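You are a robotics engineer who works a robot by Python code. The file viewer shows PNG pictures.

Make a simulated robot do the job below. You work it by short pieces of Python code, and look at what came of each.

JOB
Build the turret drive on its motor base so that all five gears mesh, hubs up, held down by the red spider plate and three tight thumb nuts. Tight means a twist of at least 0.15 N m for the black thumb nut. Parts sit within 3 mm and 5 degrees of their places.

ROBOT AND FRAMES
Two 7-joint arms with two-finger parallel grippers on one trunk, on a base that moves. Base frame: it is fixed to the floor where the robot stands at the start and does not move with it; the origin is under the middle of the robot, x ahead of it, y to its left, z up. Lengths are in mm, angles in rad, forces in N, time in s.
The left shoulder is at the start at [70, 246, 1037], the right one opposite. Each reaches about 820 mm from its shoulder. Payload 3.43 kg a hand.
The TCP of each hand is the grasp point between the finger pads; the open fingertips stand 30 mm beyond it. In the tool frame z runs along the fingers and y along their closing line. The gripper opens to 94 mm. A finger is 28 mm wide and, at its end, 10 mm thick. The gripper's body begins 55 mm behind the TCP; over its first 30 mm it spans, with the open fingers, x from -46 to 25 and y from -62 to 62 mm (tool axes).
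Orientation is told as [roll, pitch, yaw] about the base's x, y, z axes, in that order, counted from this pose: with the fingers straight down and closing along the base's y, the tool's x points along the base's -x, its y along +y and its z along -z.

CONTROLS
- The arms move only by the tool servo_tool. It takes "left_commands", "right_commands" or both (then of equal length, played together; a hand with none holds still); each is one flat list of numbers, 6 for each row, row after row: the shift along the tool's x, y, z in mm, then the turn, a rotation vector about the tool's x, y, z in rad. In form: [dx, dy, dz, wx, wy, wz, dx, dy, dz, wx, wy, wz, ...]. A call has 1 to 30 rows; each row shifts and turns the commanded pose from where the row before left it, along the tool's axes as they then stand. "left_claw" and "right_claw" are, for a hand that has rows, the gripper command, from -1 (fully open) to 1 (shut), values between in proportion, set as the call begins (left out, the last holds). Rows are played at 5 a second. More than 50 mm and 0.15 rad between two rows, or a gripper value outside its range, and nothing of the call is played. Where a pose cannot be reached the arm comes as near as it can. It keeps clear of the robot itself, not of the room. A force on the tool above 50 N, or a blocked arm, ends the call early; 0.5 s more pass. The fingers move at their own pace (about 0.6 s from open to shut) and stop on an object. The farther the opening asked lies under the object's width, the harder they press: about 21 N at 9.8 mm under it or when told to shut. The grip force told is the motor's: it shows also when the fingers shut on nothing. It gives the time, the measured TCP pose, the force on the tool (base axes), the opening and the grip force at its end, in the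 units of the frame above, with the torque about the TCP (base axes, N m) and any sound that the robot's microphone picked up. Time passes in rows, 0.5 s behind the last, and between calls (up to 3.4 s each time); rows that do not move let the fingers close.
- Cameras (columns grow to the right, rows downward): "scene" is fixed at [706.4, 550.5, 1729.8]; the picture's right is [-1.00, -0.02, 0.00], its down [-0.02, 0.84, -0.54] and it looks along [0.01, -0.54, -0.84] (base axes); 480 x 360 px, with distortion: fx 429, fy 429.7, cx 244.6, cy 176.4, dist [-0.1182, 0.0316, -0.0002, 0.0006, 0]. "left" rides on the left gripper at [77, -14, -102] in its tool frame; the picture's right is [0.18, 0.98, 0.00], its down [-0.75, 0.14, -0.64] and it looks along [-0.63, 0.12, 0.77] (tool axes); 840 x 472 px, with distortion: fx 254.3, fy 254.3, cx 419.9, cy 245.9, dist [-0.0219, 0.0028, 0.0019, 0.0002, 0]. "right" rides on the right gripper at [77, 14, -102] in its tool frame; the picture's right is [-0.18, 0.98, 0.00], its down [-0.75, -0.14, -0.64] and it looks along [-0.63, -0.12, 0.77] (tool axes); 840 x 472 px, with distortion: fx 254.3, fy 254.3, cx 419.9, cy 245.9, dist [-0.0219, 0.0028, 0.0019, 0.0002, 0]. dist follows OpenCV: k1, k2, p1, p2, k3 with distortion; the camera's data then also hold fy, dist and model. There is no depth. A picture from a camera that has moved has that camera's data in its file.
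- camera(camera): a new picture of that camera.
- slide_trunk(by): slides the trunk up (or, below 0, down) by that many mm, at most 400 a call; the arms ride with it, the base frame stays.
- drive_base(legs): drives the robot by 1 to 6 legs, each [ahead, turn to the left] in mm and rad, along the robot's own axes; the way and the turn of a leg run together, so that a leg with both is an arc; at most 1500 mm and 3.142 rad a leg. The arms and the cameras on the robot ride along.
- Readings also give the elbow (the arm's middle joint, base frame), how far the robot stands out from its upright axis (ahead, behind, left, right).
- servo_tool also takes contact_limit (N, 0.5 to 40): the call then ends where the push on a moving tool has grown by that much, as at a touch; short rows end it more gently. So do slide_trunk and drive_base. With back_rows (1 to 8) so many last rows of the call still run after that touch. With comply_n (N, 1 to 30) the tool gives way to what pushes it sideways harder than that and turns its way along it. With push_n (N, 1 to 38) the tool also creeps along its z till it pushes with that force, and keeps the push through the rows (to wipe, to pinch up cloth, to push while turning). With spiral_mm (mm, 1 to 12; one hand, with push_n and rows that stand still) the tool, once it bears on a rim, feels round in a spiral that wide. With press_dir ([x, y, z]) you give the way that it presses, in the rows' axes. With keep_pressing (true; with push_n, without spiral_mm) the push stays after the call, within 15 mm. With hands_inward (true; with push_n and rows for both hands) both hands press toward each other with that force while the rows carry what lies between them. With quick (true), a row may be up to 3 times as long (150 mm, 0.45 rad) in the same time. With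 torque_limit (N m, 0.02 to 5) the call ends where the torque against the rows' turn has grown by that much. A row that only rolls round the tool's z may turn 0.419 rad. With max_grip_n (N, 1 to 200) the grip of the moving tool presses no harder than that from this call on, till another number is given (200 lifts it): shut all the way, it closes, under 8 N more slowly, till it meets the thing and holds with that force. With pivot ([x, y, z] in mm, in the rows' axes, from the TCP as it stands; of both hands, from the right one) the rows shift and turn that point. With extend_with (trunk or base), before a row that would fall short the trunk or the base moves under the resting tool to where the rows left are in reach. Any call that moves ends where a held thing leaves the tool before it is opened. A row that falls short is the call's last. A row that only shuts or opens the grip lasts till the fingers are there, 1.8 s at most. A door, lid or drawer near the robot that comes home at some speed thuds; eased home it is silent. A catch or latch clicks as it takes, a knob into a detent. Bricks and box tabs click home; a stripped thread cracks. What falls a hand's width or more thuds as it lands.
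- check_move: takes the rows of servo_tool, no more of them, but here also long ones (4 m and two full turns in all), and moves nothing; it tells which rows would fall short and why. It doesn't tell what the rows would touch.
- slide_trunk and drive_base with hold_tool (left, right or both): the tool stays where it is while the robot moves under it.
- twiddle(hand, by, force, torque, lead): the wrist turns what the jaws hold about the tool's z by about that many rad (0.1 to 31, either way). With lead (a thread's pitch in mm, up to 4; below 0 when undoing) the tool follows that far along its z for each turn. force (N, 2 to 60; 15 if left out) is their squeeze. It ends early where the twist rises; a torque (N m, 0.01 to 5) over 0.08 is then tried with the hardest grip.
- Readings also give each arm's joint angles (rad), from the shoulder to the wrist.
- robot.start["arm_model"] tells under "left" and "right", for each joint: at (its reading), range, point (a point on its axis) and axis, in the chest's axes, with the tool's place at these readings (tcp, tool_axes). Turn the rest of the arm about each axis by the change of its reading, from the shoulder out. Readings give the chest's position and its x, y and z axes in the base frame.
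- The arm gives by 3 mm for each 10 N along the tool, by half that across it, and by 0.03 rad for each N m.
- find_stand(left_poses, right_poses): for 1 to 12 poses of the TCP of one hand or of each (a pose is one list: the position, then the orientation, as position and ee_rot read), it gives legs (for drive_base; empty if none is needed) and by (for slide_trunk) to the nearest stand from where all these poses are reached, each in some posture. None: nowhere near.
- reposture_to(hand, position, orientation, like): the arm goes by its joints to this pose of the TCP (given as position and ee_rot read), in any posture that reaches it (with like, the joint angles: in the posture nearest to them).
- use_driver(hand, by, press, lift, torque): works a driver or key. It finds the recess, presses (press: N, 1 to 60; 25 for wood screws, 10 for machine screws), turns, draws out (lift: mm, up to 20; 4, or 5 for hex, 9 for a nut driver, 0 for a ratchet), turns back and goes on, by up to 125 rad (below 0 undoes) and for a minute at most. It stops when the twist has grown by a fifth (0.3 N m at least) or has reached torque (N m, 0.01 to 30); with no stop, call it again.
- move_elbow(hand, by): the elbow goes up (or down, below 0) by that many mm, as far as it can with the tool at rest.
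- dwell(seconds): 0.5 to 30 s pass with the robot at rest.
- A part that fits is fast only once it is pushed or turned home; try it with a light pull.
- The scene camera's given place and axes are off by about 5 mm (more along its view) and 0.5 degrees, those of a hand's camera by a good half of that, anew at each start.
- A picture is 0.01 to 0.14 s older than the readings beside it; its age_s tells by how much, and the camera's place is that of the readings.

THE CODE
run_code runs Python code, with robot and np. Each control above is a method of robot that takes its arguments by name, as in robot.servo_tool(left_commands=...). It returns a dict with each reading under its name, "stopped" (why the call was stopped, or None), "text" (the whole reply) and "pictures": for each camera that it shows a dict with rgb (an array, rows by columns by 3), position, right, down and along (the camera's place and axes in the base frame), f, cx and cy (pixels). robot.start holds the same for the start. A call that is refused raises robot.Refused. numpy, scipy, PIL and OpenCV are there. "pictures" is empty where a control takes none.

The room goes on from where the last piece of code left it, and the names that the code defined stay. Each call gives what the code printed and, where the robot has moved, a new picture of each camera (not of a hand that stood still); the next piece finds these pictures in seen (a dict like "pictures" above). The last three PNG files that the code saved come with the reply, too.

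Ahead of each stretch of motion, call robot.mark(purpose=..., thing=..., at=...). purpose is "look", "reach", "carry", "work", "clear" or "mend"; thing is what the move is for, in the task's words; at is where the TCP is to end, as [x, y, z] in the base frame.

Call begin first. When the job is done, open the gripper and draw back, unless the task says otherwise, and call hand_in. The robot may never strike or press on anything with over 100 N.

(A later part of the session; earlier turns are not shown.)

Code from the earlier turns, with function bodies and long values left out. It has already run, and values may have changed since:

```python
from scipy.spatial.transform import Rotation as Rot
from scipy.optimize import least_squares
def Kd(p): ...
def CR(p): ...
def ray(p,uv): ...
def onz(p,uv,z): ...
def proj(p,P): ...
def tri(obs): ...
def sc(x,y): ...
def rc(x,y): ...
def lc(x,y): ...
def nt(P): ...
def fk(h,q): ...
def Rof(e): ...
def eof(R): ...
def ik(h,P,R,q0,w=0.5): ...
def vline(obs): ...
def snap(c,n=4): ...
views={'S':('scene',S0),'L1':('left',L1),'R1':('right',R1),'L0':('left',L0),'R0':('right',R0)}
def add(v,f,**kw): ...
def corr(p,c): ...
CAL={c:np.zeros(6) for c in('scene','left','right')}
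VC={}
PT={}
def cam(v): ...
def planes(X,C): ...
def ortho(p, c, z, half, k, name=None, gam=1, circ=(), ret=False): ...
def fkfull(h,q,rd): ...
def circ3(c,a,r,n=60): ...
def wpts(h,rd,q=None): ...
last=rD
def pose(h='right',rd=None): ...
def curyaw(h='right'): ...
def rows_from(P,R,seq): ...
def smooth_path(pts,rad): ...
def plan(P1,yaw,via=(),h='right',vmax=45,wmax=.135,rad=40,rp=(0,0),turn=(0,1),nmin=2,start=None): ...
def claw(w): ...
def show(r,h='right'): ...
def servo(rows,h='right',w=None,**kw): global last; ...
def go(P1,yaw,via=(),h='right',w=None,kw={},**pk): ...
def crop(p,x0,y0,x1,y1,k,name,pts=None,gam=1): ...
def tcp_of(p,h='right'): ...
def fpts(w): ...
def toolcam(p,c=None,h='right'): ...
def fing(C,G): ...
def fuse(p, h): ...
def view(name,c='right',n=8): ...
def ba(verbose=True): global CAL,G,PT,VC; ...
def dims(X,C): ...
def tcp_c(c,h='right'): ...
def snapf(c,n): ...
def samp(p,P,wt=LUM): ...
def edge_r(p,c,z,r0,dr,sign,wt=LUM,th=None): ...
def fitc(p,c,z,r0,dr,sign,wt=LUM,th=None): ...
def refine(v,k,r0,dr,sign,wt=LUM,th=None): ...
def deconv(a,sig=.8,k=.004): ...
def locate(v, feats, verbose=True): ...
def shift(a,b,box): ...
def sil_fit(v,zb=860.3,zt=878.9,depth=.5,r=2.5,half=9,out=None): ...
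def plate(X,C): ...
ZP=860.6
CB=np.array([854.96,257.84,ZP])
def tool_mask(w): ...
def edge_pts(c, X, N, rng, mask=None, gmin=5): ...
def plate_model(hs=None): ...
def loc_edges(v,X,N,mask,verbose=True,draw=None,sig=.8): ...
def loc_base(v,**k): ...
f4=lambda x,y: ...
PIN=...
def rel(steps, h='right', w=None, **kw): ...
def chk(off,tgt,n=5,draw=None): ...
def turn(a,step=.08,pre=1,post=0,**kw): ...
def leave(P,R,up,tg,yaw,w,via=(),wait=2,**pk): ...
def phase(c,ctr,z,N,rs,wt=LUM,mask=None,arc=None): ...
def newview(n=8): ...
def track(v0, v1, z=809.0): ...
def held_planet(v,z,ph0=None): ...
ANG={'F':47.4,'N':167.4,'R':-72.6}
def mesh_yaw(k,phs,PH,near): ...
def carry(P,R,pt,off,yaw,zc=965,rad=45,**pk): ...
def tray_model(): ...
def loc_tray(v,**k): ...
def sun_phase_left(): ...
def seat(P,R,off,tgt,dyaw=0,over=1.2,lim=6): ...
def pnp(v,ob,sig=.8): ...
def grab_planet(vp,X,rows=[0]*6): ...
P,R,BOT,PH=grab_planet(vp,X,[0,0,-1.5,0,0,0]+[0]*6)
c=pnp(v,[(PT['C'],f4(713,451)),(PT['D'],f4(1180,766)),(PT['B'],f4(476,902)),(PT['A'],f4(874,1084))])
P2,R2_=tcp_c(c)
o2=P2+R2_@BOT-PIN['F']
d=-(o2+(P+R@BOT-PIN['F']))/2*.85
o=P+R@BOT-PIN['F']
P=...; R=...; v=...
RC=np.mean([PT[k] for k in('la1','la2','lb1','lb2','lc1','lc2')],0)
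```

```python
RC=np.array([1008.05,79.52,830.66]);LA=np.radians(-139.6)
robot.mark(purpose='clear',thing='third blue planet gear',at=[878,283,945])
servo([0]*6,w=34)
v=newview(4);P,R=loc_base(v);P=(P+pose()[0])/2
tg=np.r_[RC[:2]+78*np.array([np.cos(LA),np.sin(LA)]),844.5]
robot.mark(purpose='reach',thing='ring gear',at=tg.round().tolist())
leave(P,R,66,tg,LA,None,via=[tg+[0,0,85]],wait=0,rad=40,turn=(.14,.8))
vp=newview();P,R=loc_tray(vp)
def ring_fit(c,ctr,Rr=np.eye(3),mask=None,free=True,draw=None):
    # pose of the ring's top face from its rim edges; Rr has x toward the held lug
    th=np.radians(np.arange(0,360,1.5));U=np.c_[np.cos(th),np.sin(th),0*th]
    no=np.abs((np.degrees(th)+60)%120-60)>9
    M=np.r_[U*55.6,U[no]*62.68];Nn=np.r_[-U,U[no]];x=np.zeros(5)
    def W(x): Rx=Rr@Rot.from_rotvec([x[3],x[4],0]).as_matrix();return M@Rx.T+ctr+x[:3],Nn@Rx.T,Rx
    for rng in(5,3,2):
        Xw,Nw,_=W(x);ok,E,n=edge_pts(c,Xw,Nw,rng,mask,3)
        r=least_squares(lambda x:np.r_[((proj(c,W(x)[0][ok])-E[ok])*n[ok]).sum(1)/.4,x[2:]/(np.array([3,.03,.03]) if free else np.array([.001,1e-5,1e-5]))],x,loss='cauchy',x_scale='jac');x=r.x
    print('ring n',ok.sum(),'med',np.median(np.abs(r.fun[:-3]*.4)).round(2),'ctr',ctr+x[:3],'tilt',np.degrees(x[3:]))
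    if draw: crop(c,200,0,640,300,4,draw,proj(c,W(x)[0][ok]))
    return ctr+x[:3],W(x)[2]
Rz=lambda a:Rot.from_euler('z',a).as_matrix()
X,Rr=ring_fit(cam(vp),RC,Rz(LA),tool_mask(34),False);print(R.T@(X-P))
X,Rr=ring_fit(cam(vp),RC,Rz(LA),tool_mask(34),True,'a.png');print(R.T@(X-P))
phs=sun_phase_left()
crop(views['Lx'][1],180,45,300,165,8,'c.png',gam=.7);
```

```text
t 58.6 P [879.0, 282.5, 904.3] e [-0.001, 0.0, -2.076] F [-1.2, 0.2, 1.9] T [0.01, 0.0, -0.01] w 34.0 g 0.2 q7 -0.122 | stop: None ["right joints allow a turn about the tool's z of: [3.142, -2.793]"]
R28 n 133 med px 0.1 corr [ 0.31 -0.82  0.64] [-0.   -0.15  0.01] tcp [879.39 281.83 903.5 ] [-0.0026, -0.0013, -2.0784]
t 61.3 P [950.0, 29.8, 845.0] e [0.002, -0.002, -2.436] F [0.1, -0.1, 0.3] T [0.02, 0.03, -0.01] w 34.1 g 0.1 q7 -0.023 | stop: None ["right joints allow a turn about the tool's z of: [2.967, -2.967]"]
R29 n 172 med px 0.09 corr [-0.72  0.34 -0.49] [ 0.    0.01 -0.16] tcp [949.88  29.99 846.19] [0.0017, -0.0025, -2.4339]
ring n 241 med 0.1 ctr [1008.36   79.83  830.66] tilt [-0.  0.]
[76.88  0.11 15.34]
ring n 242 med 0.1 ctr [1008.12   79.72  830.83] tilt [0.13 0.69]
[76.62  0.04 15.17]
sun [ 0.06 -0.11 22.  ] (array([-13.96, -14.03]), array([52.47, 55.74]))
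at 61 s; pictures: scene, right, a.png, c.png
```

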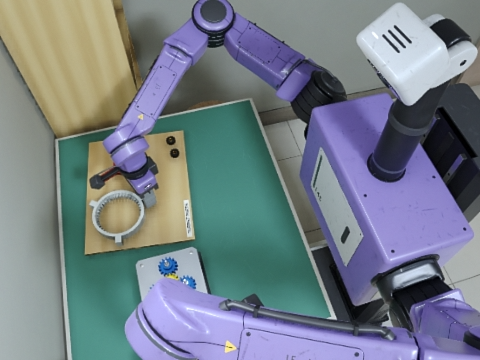

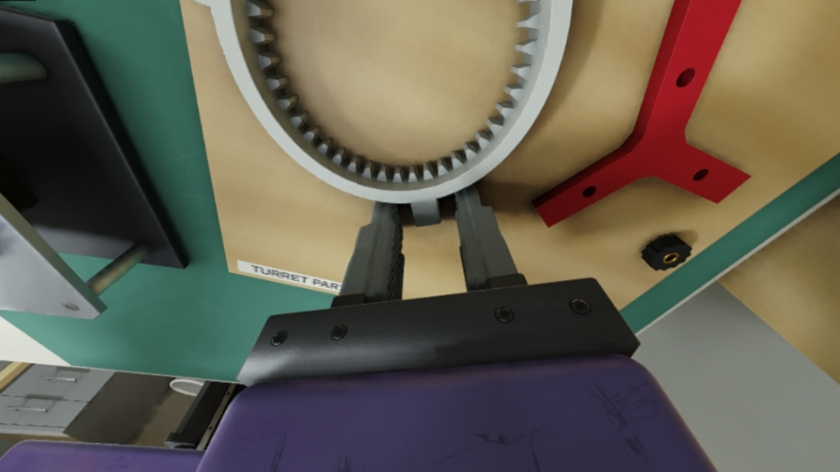

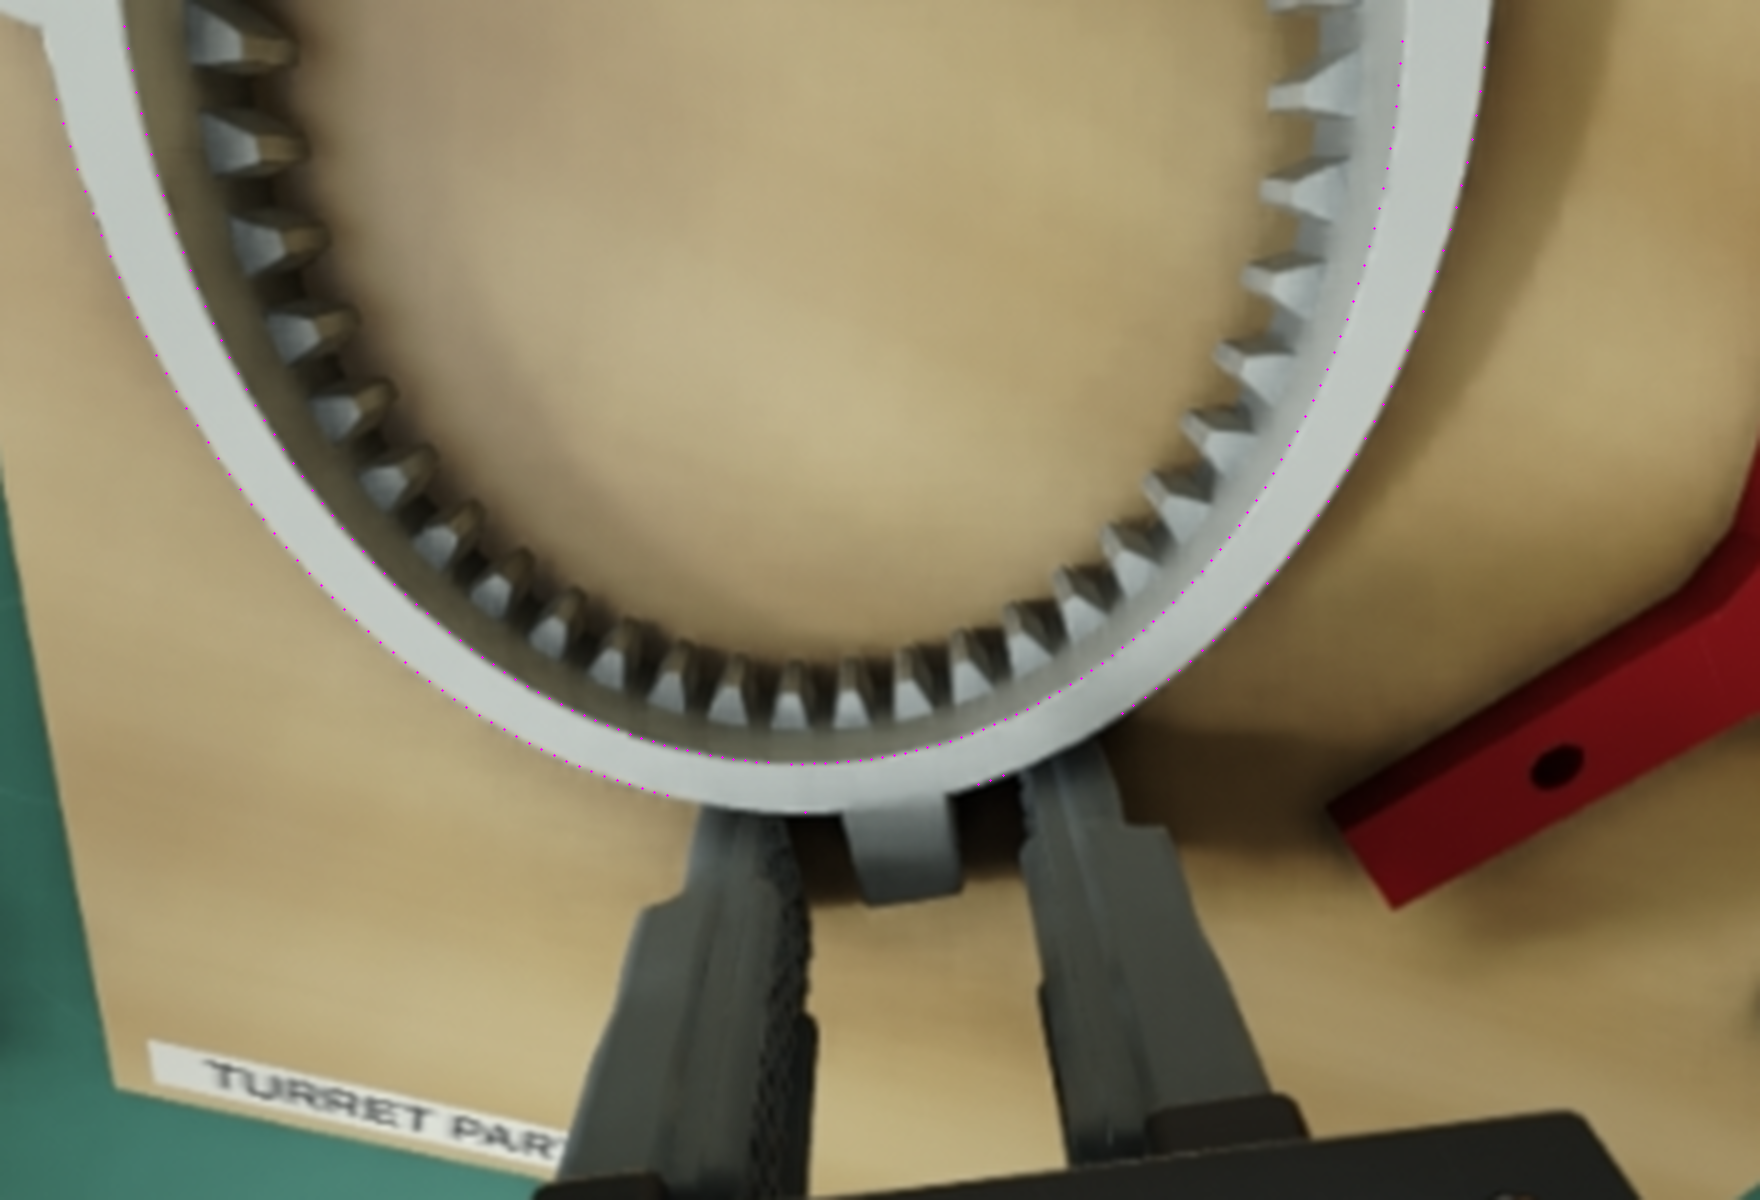

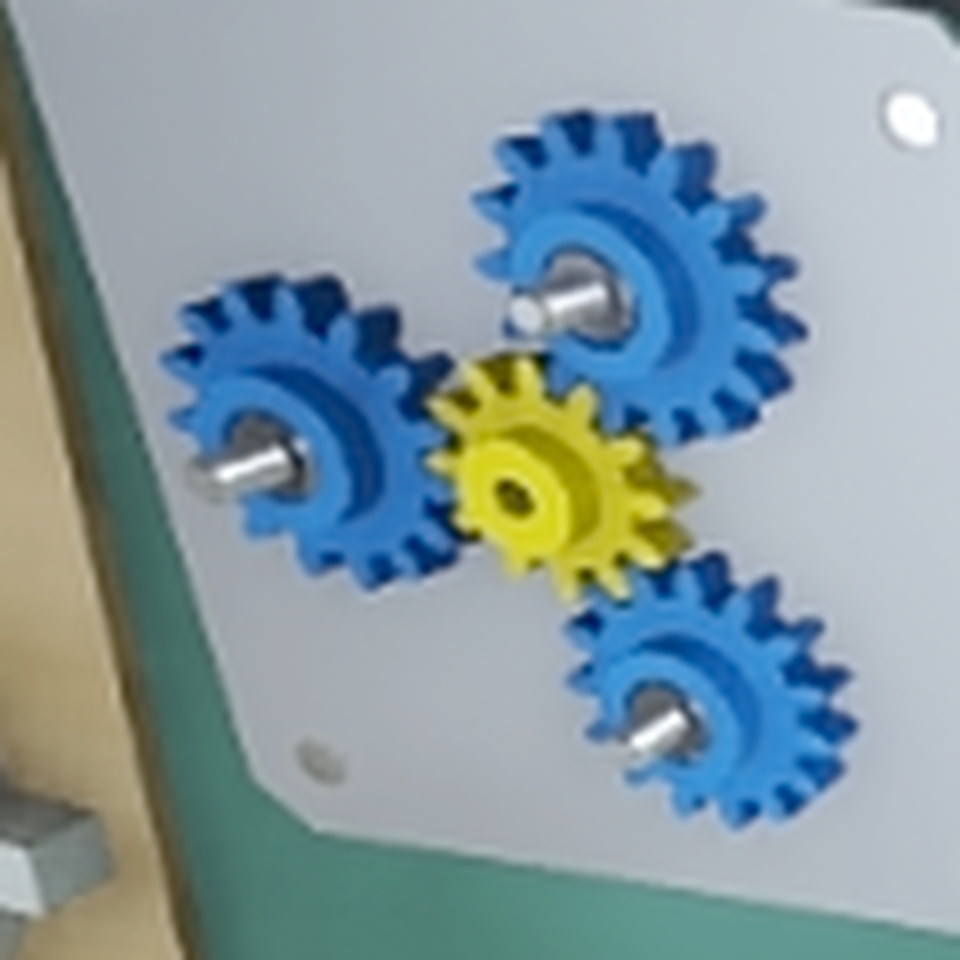

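```python
c=cam('Lx');Xs,_,_=fitc(c,CB,ZP+22,2.7,2,1);dd=Xs-CB;PR=360/42;phr=[]
for k in'FNR':
    ph=phase(c,PIN[k]+dd,ZP+12.2,15,(17.5,18.5),(-1,0.5,1))[0];a=ANG[k];f=(a+(180+15*(ph.mean()-a))/42)%PR;phr.append(f)
    print(k,ph,'expected',(a+180+(180-12*(15.8-a))/15+12)%24-12,'ring',f)
servo([0]*6,w=0)
v=newview(8);P,R=track(vp,v)
X,Rr=ring_fit(cam(v),RC,Rz(LA),tool_mask(13),False)
Xf,Rf=ring_fit(cam(v),RC,Rz(LA),tool_mask(13),True)
ph=phase(cam(v),X,X[2]-9.5,42,(52,53,54),arc=(-215,-65));print(ph)
RTOP=R.T@(X-P);RR=R.T@Rz(np.radians(ph[0].mean()+PR/2-17*PR));RBOT=R.T@(X-[0,0,21.6]-P);RFREE=(R.T@(Xf-P),R.T@Rf)
PHR=(ph[0].mean()-np.degrees(eof(R)[2]))%PR;print(RTOP,RBOT,PHR)
yaw=np.radians(-139.6+(np.mean(phr)-PHR+139.6+PR/2)%PR-PR/2);print(np.degrees(yaw))
assert 11<last['right_width']<15
robot.mark(purpose='carry',thing='ring gear',at=(CB-Rof([0,0,yaw])@RBOT).round().tolist())
e=eof(R);tg=CB+[0,0,52]-Rof([e[0],e[1],yaw])@RBOT
go(tg,yaw,via=[P+[0,0,95],tg+[45,-55,22]],start=(P,R),rp=e[:2],rad=55,vmax=32)
v,P,R=chk(RBOT,CB,8,draw='b.png')
Xf,Rf=ring_fit(cam(v),P+R@RTOP,R@RR,tool_mask(13),True,'a.png');print(R.T@(Xf-P),RFREE[0])
```

```text
F [0.13 0.07] expected 0.6800000000000068 ring 0.508036784832882
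N [0.87 0.81] expected 0.67999999999995 ring 0.7716295390339578
R [0.28 0.23] expected 0.6800000000000068 ring 0.5614174870553175
t 61.8 P [950.1, 29.9, 844.8] e [0.002, 0.0, -2.436] F [-0.2, 0.0, 0.7] T [0.02, -0.02, 0.0] w 13.4 g 21.2 q7 -0.023 | stop: None ["right joints allow a turn about the tool's z of: [2.967, -2.967]"]
R30 n 172 med px 0.09 corr [-0.58  0.14 -0.48] [-0.    0.   -0.18] tcp [950.16  30.01 845.87] [0.0015, -0.001, -2.4336]
ring n 233 med 0.11 ctr [1008.41   79.83  830.66] tilt [-0.  0.]
ring n 232 med 0.11 ctr [1008.31   79.64  830.85] tilt [-0.08  0.62]
(array([1.86, 1.82, 1.78]), array([33.06, 31.1 , 25.93]))
[76.67  0.01 15.13] [76.69 -0.02 36.73] 4.1143480777003845
-140.6435106169168
t 65.0 P [794.5, 210.6, 949.1] e [-0.002, -0.001, -2.454] F [-0.6, 0.5, -0.2] T [-0.07, 0.03, -0.02] w 13.4 g 21.4 q7 0.466 | stop: None ["right joints allow a turn about the tool's z of: [2.443, -3.316]"]
R31 n 115 med px 0.11 corr [-0.22 -0.5   0.04] [ 0.   -0.    0.01] tcp [794.17 210.34 948.91] [-0.0009, -0.0013, -2.4538]
off [-1.61  1.19 51.48]
ring n 233 med 0.11 ctr [853.39 258.68 933.91] tilt [-0.33  0.73]
[76.46  0.25 14.9 ] [76.47  0.09 14.94]
at 65 s; pictures: scene, right, b.png, a.png
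```

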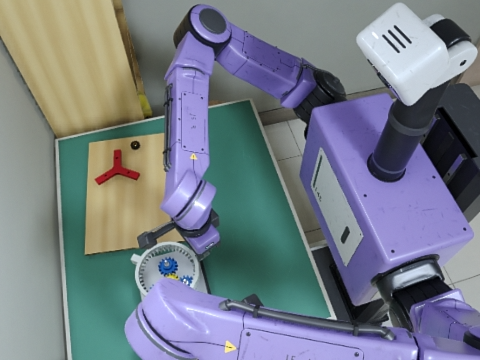

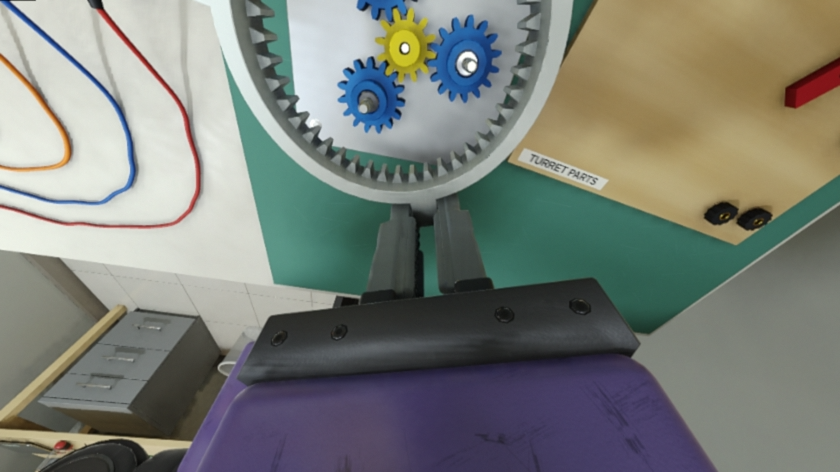

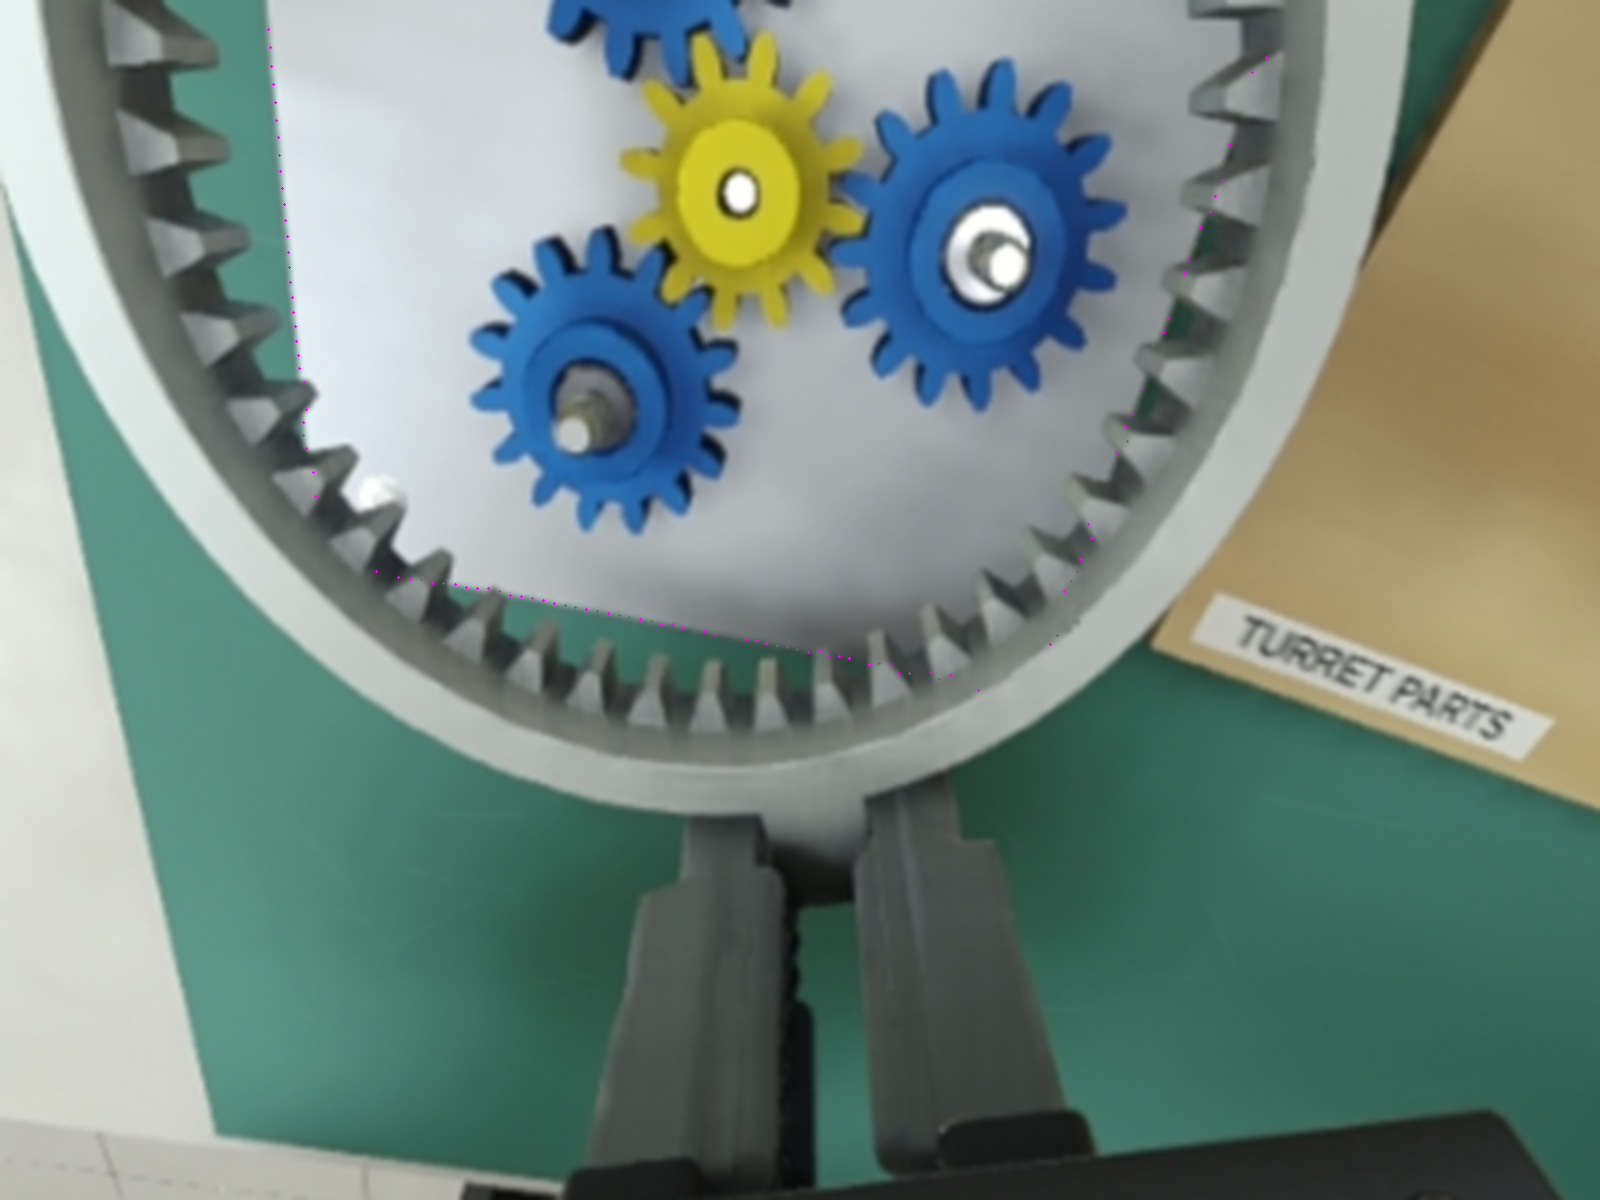

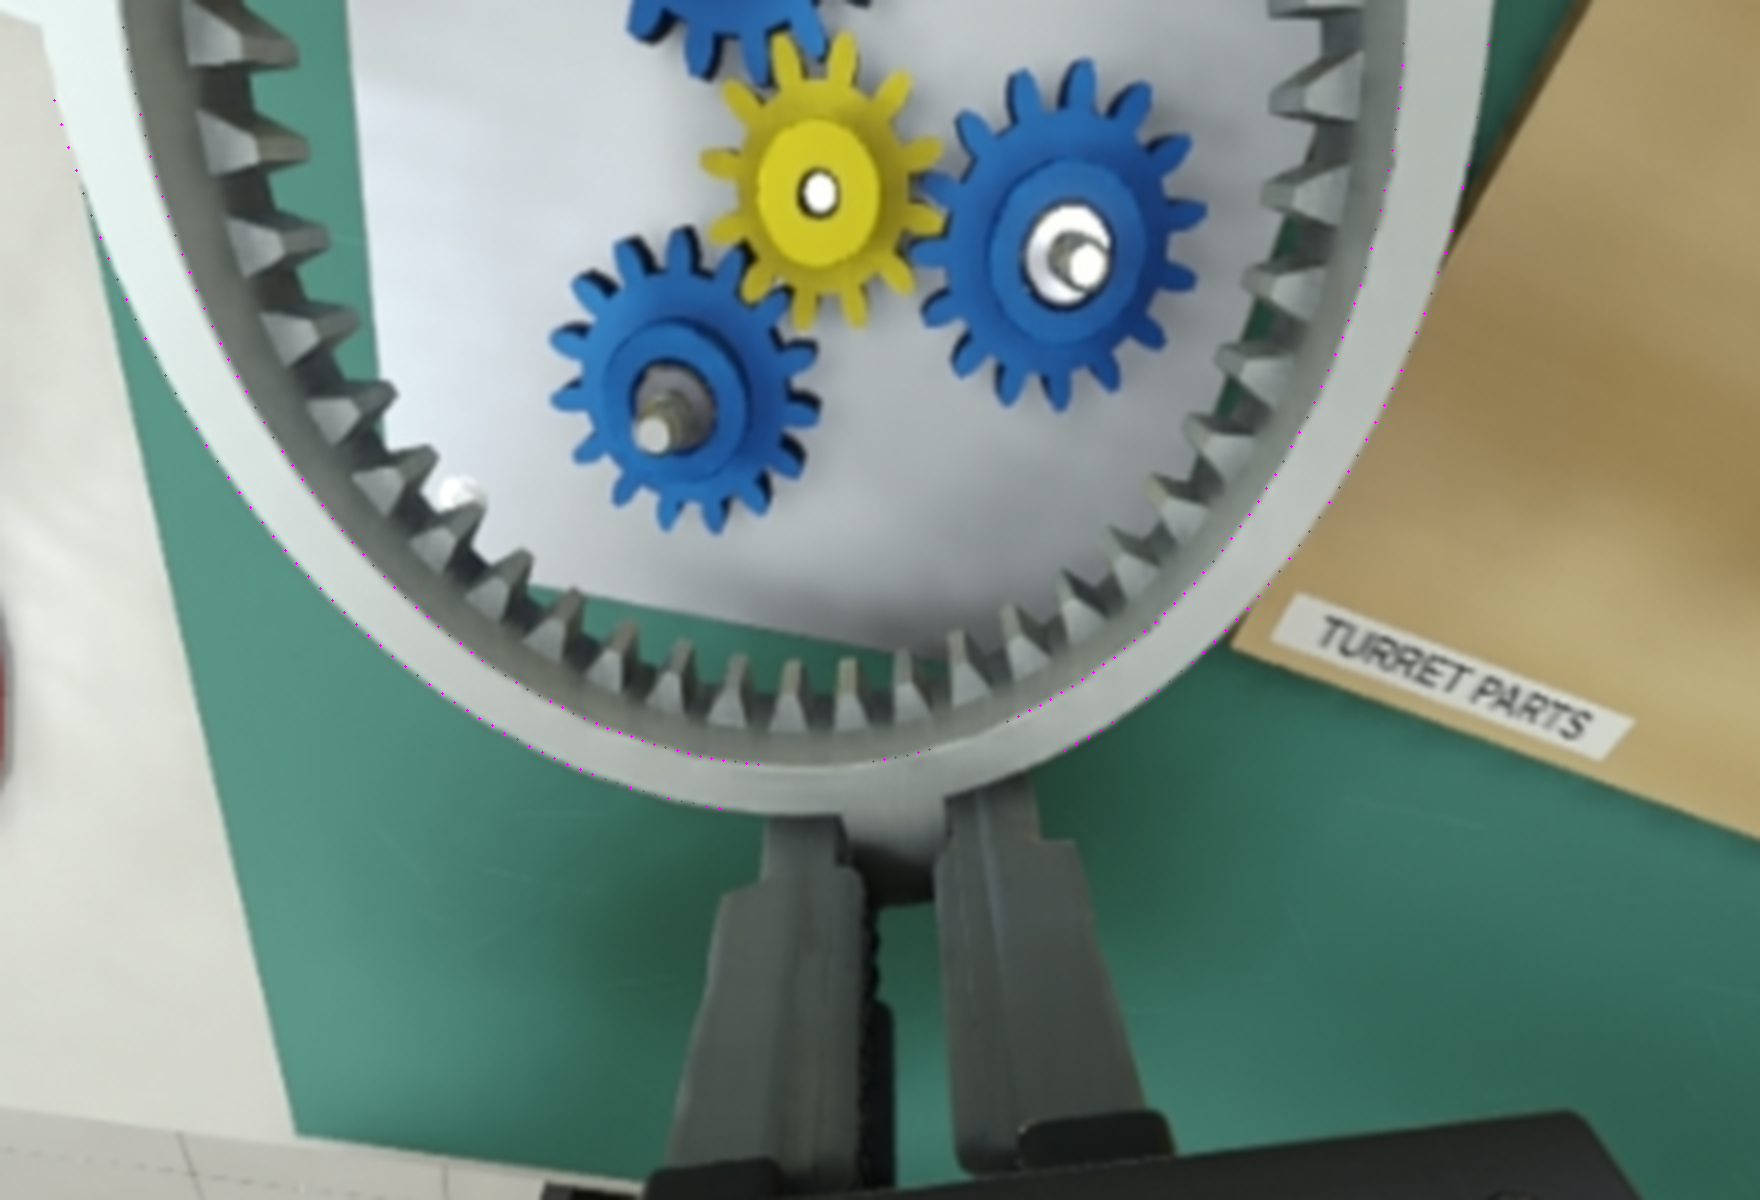

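```python
def loc_gears(v):
    for it in range(2):
        c=cam(v);ob=[]
        for ctr,r0,dr,sg,wt in((CB,8,1.5,-1,(1,1,0)),(PIN['N'],6.3,1.2,1,(-1,0,1)),(PIN['R'],6.3,1.2,1,(-1,0,1))):
            X,r_,e=fitc(c,ctr,ZP+22,r0,dr,sg,wt);ob.append((ctr+[0,0,22],proj(c,X)))
            if it==0: print((X-ctr)[:2],round(r_,2),round(e,2),end='; ')
        c0=corr(views[v][1],CAL['right']);X=np.array([o[0] for o in ob]);uv=np.array([o[1] for o in ob])
        VC[v]=least_squares(lambda x:np.r_[(proj(corr(c0,x),X)-uv).ravel()/.3,x/np.array([.8]*3+[.001]*3)],np.zeros(6),x_scale='jac').x
    return tcp_c(cam(v))
def ring_state(v):
    P,R=loc_gears(v);c=cam(v);o=P+R@RBOT-CB;f=[]
    for k in'NR':
        ph=phase(c,PIN[k],ZP+12.2,15,(17,17.8),(-1,0.3,1))[0];a=ANG[k];f.append((a+(180+15*(ph.mean()-a))/42)%PR)
    cur=(PHR+np.degrees(eof(R)[2]))%PR;want=np.mean(f+[phr[0]])
    print('\noff',o,'ring phase',cur,'wanted',f,want);return P,R,o,np.radians((want-cur+PR/2)%PR-PR/2)
RBOT=RBOT+[0,.12,0]
P,R,o,dy=ring_state(v)
def about(steps,off,**kw):
    # steps of the held point (dx,dy,dz,dyaw), base axes
    P,R=pose();arm=R@off;out=[]
    for st in steps:
        a=st[3] if len(st)>3 else 0;n=Rz(a)@arm;out.append((*(np.array(st[:3])+arm-n),a));arm=n
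    return rel(out,**kw)
h=o[2]-16.5
about([(-o[0]*f,-o[1]*f,-h*g,dy*f) for f,g in((.3,.1),(.4,.23),(.3,.27),(0,.22),(0,.13),(0,.05))],RBOT)
v=newview(8);loc_base(v,draw='a.png');P,R,o,dy=ring_state(v)
```

```text
[-0.27  0.03] 7.83 0.13; [0.14 0.09] 6.19 0.45; [-0.22 -0.12] 6.23 0.12; 
off [-1.36  1.1  51.92] ring phase 0.6939296329938145 wanted [np.float64(0.7709933110958556), np.float64(0.5095034357270922)] 0.5961778438852766
t 66.6 P [795.2, 210.1, 913.0] e [-0.002, -0.003, -2.454] F [0.2, -0.6, -1.8] T [-0.03, 0.09, 0.02] w 13.4 g 21.3 q7 0.524 | stop: None ["right joints allow a turn about the tool's z of: [2.443, -3.491]"]
R32 n 75 med px 0.69 corr [ 1.43 -0.19 -1.7 ] [ 0.   -0.    0.01] tcp [796.33 208.14 914.62] [-0.0007, -0.0028, -2.4535]
[ 0.74 -0.65] 7.76 0.12; [ 0.77 -0.41] 6.15 0.47; [ 0.84 -1.1 ] 6.27 0.13; 
off [-0.34 -0.41 15.96] ring phase 0.7309802369258023 wanted [np.float64(0.8130609877519159), np.float64(0.5277040272882321)] 0.6162672666243433
at 67 s; pictures: scene, right, a.png
```

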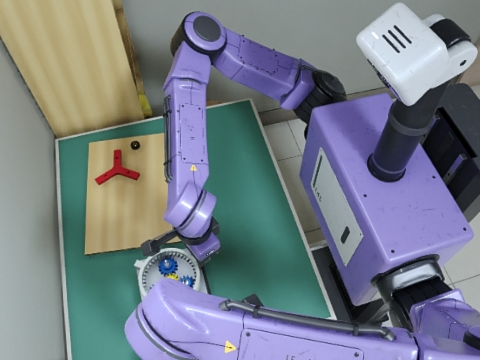

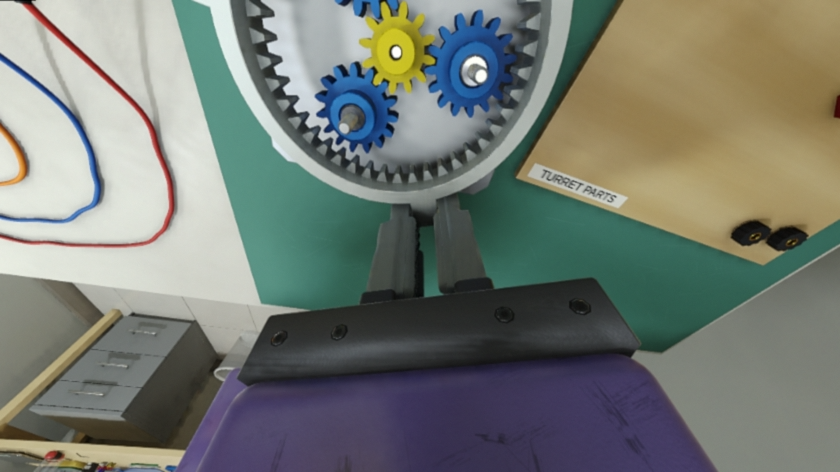

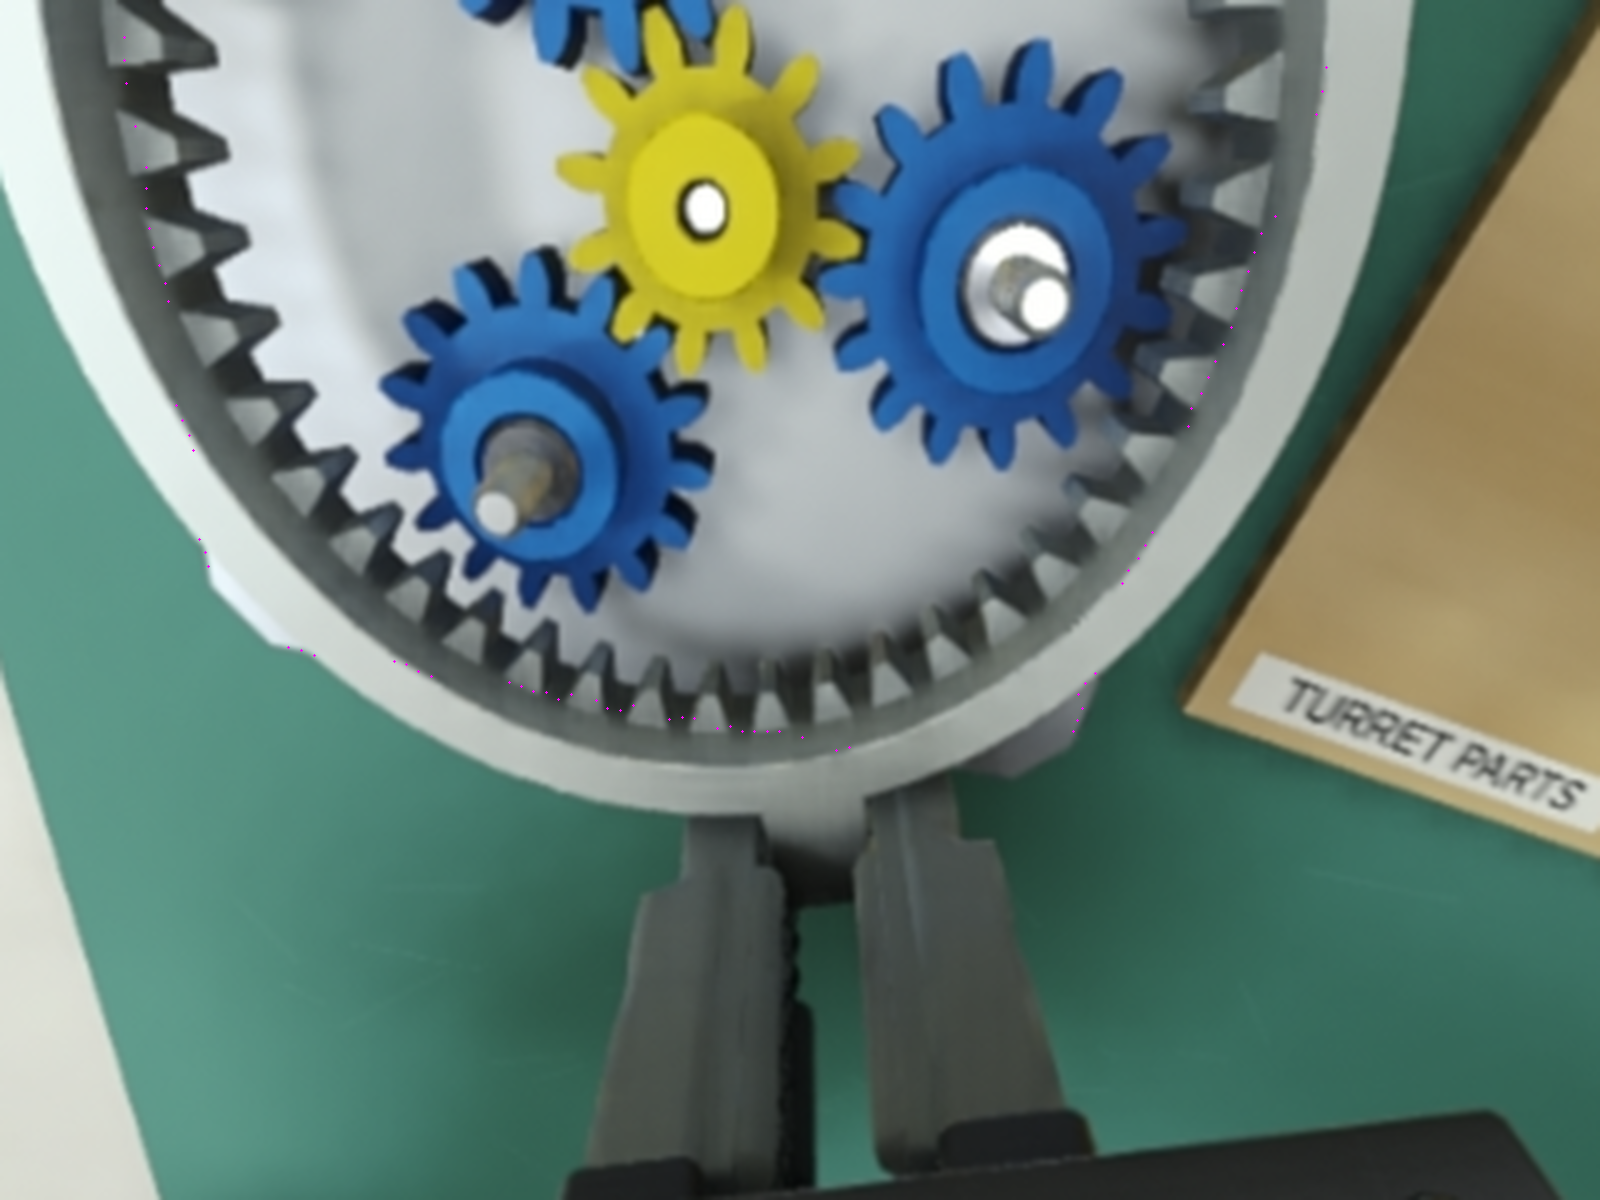

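```python
about([(.3,.35,-1,-.001),(0,0,-1)],RBOT)
v=newview(6);P,R,o,dy=ring_state(v)
if np.hypot(*o[:2])<.5 and abs(dy)<.006:
    rel([(0,0,-1)]*4+[(0,0,-(o[2]-4)/6)]*6,contact_limit=3)
    v=newview(6);P,R,o,dy=ring_state(v)
Xf,Rf=ring_fit(cam(v),P+R@RTOP,R@RR,tool_mask(13),True,'a.png');print(R.T@(Xf-P),RFREE[0])
crop(view('Lx','left',6),130,10,330,190,5,'c.png',gam=.7);
```

```text
t 67.2 P [794.8, 211.4, 912.4] e [0.0, -0.003, -2.463] F [-0.5, -0.5, -1.0] T [-0.05, 0.05, -0.01] w 13.4 g 21.2 q7 0.534 | stop: None ["right joints allow a turn about the tool's z of: [2.443, -3.491]"]
[-0.28 -0.29] 7.76 0.11; [-0.14 -0.06] 6.2 0.47; [-0.15 -0.66] 6.35 0.18; 
off [ 0.19  0.33 14.23] ring phase 0.16032636994449945 wanted [np.float64(0.8652283765212498), np.float64(0.5216156216351155)] 0.6316269276630825
ring n 234 med 0.11 ctr [854.99 257.86 896.68] tilt [-0.31  1.04]
[76.27  0.26 14.89] [76.47  0.09 14.94]
at 67 s; pictures: scene, a.png, c.png
```

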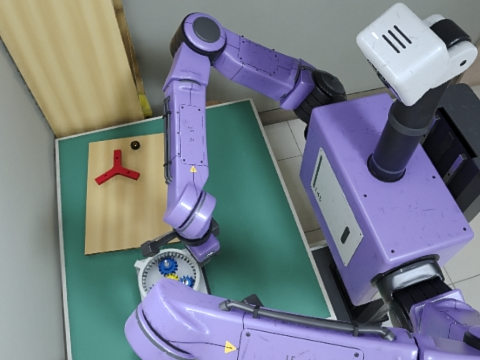

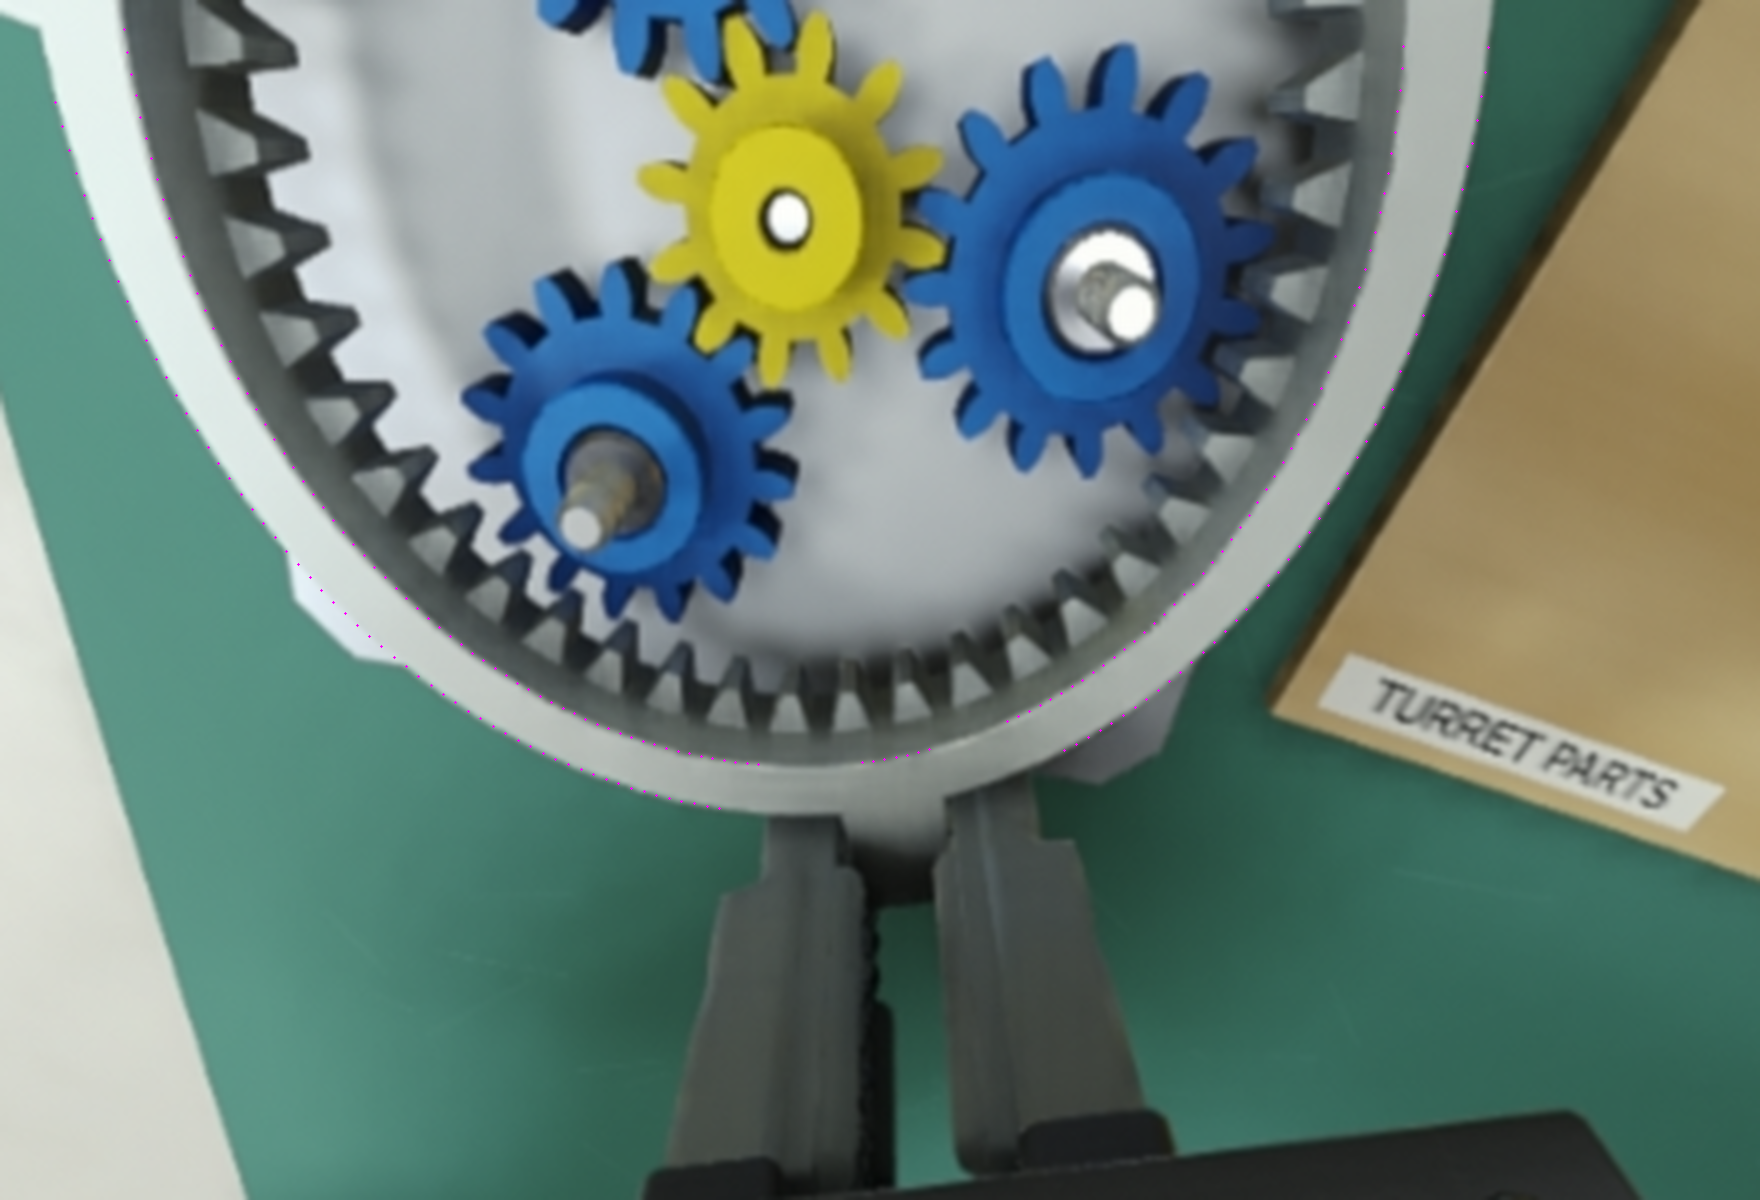

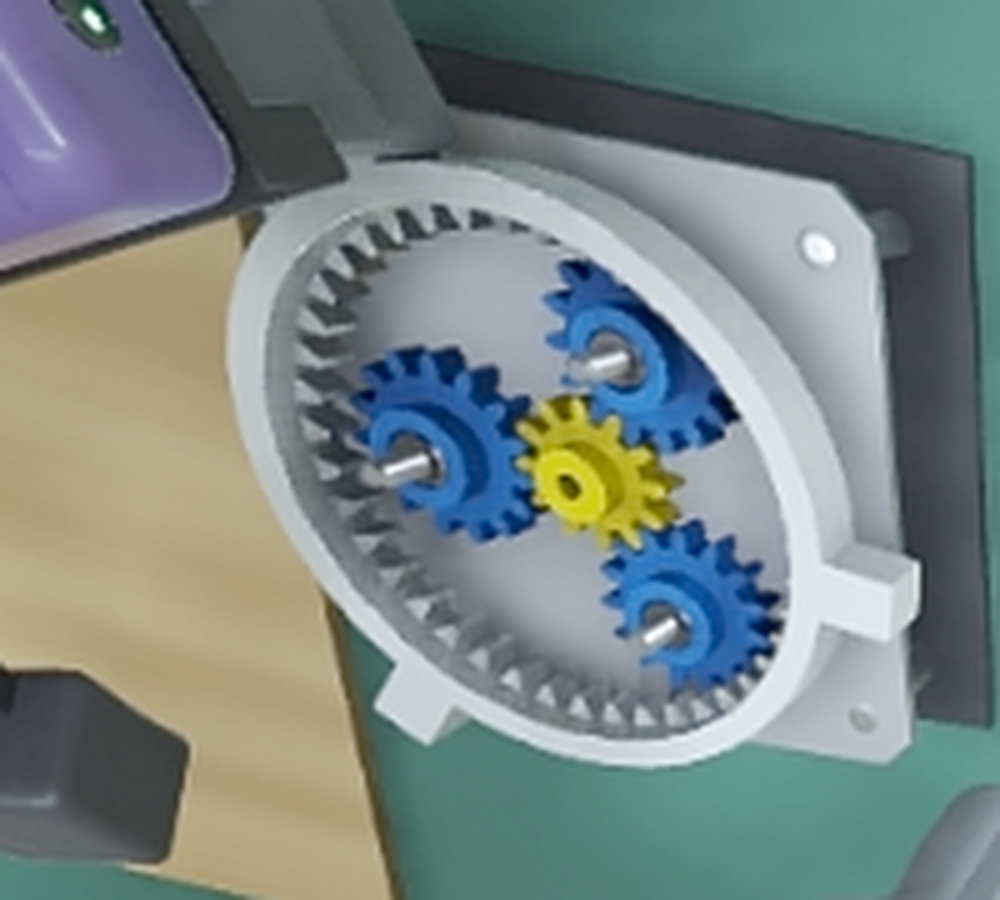

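```python
def mis(o,R):
    cur=(PHR+np.degrees(eof(R)[2]))%PR;out=[]
    for k,w_ in(('F',.51),('N',.8),('R',.53)):
        a=np.radians(ANG[k]);out.append(np.radians((cur-w_+PR/2)%PR-PR/2)*52.5-o[0]*np.sin(a)+o[1]*np.cos(a))
    print('mismatch F N R',np.array(out));return np.abs(out).max()
about([(0,-.5,-.5,.003)],RBOT)
v=newview(6);P,R,o,dy=ring_state(v)
if mis(o,R)<.7 and np.hypot(*o[:2])<.7:
    rel([(0,0,-1)]*4+[(0,0,-(o[2]-4)/6)]*6,contact_limit=3)
    v=newview(6);P,R,o,dy=ring_state(v);mis(o,R)
Xf,Rf=ring_fit(cam(v),P+R@RTOP,R@RR,tool_mask(13),True,'a.png');print(R.T@(Xf-P),RFREE[0])
crop(view('Lx','left',6),130,10,330,190,5,'c.png',gam=.7);
```

```text
t 67.9 P [793.5, 208.6, 910.1] e [0.0, -0.003, -2.463] F [0.4, 0.5, -0.7] T [-0.07, 0.03, -0.02] w 13.4 g 21.4 q7 0.538 | stop: None ["right joints allow a turn about the tool's z of: [2.443, -3.491]"]
[-0.61 -0.67] 7.7 0.11; [-0.27 -0.48] 6.17 0.49; [-0.63 -0.85] 6.29 0.12; 
off [-0.87 -1.38 13.01] ring phase 0.1575182033237752 wanted [np.float64(0.8473830900189707), np.float64(0.49434132909615336)] 0.6165870679826687
mismatch F N R [-0.62  0.95 -1.59]
ring n 234 med 0.11 ctr [853.89 256.13 895.44] tilt [-0.29  1.04]
[76.26  0.25 14.9 ] [76.47  0.09 14.94]
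at 68 s; pictures: scene, a.png, c.png
```

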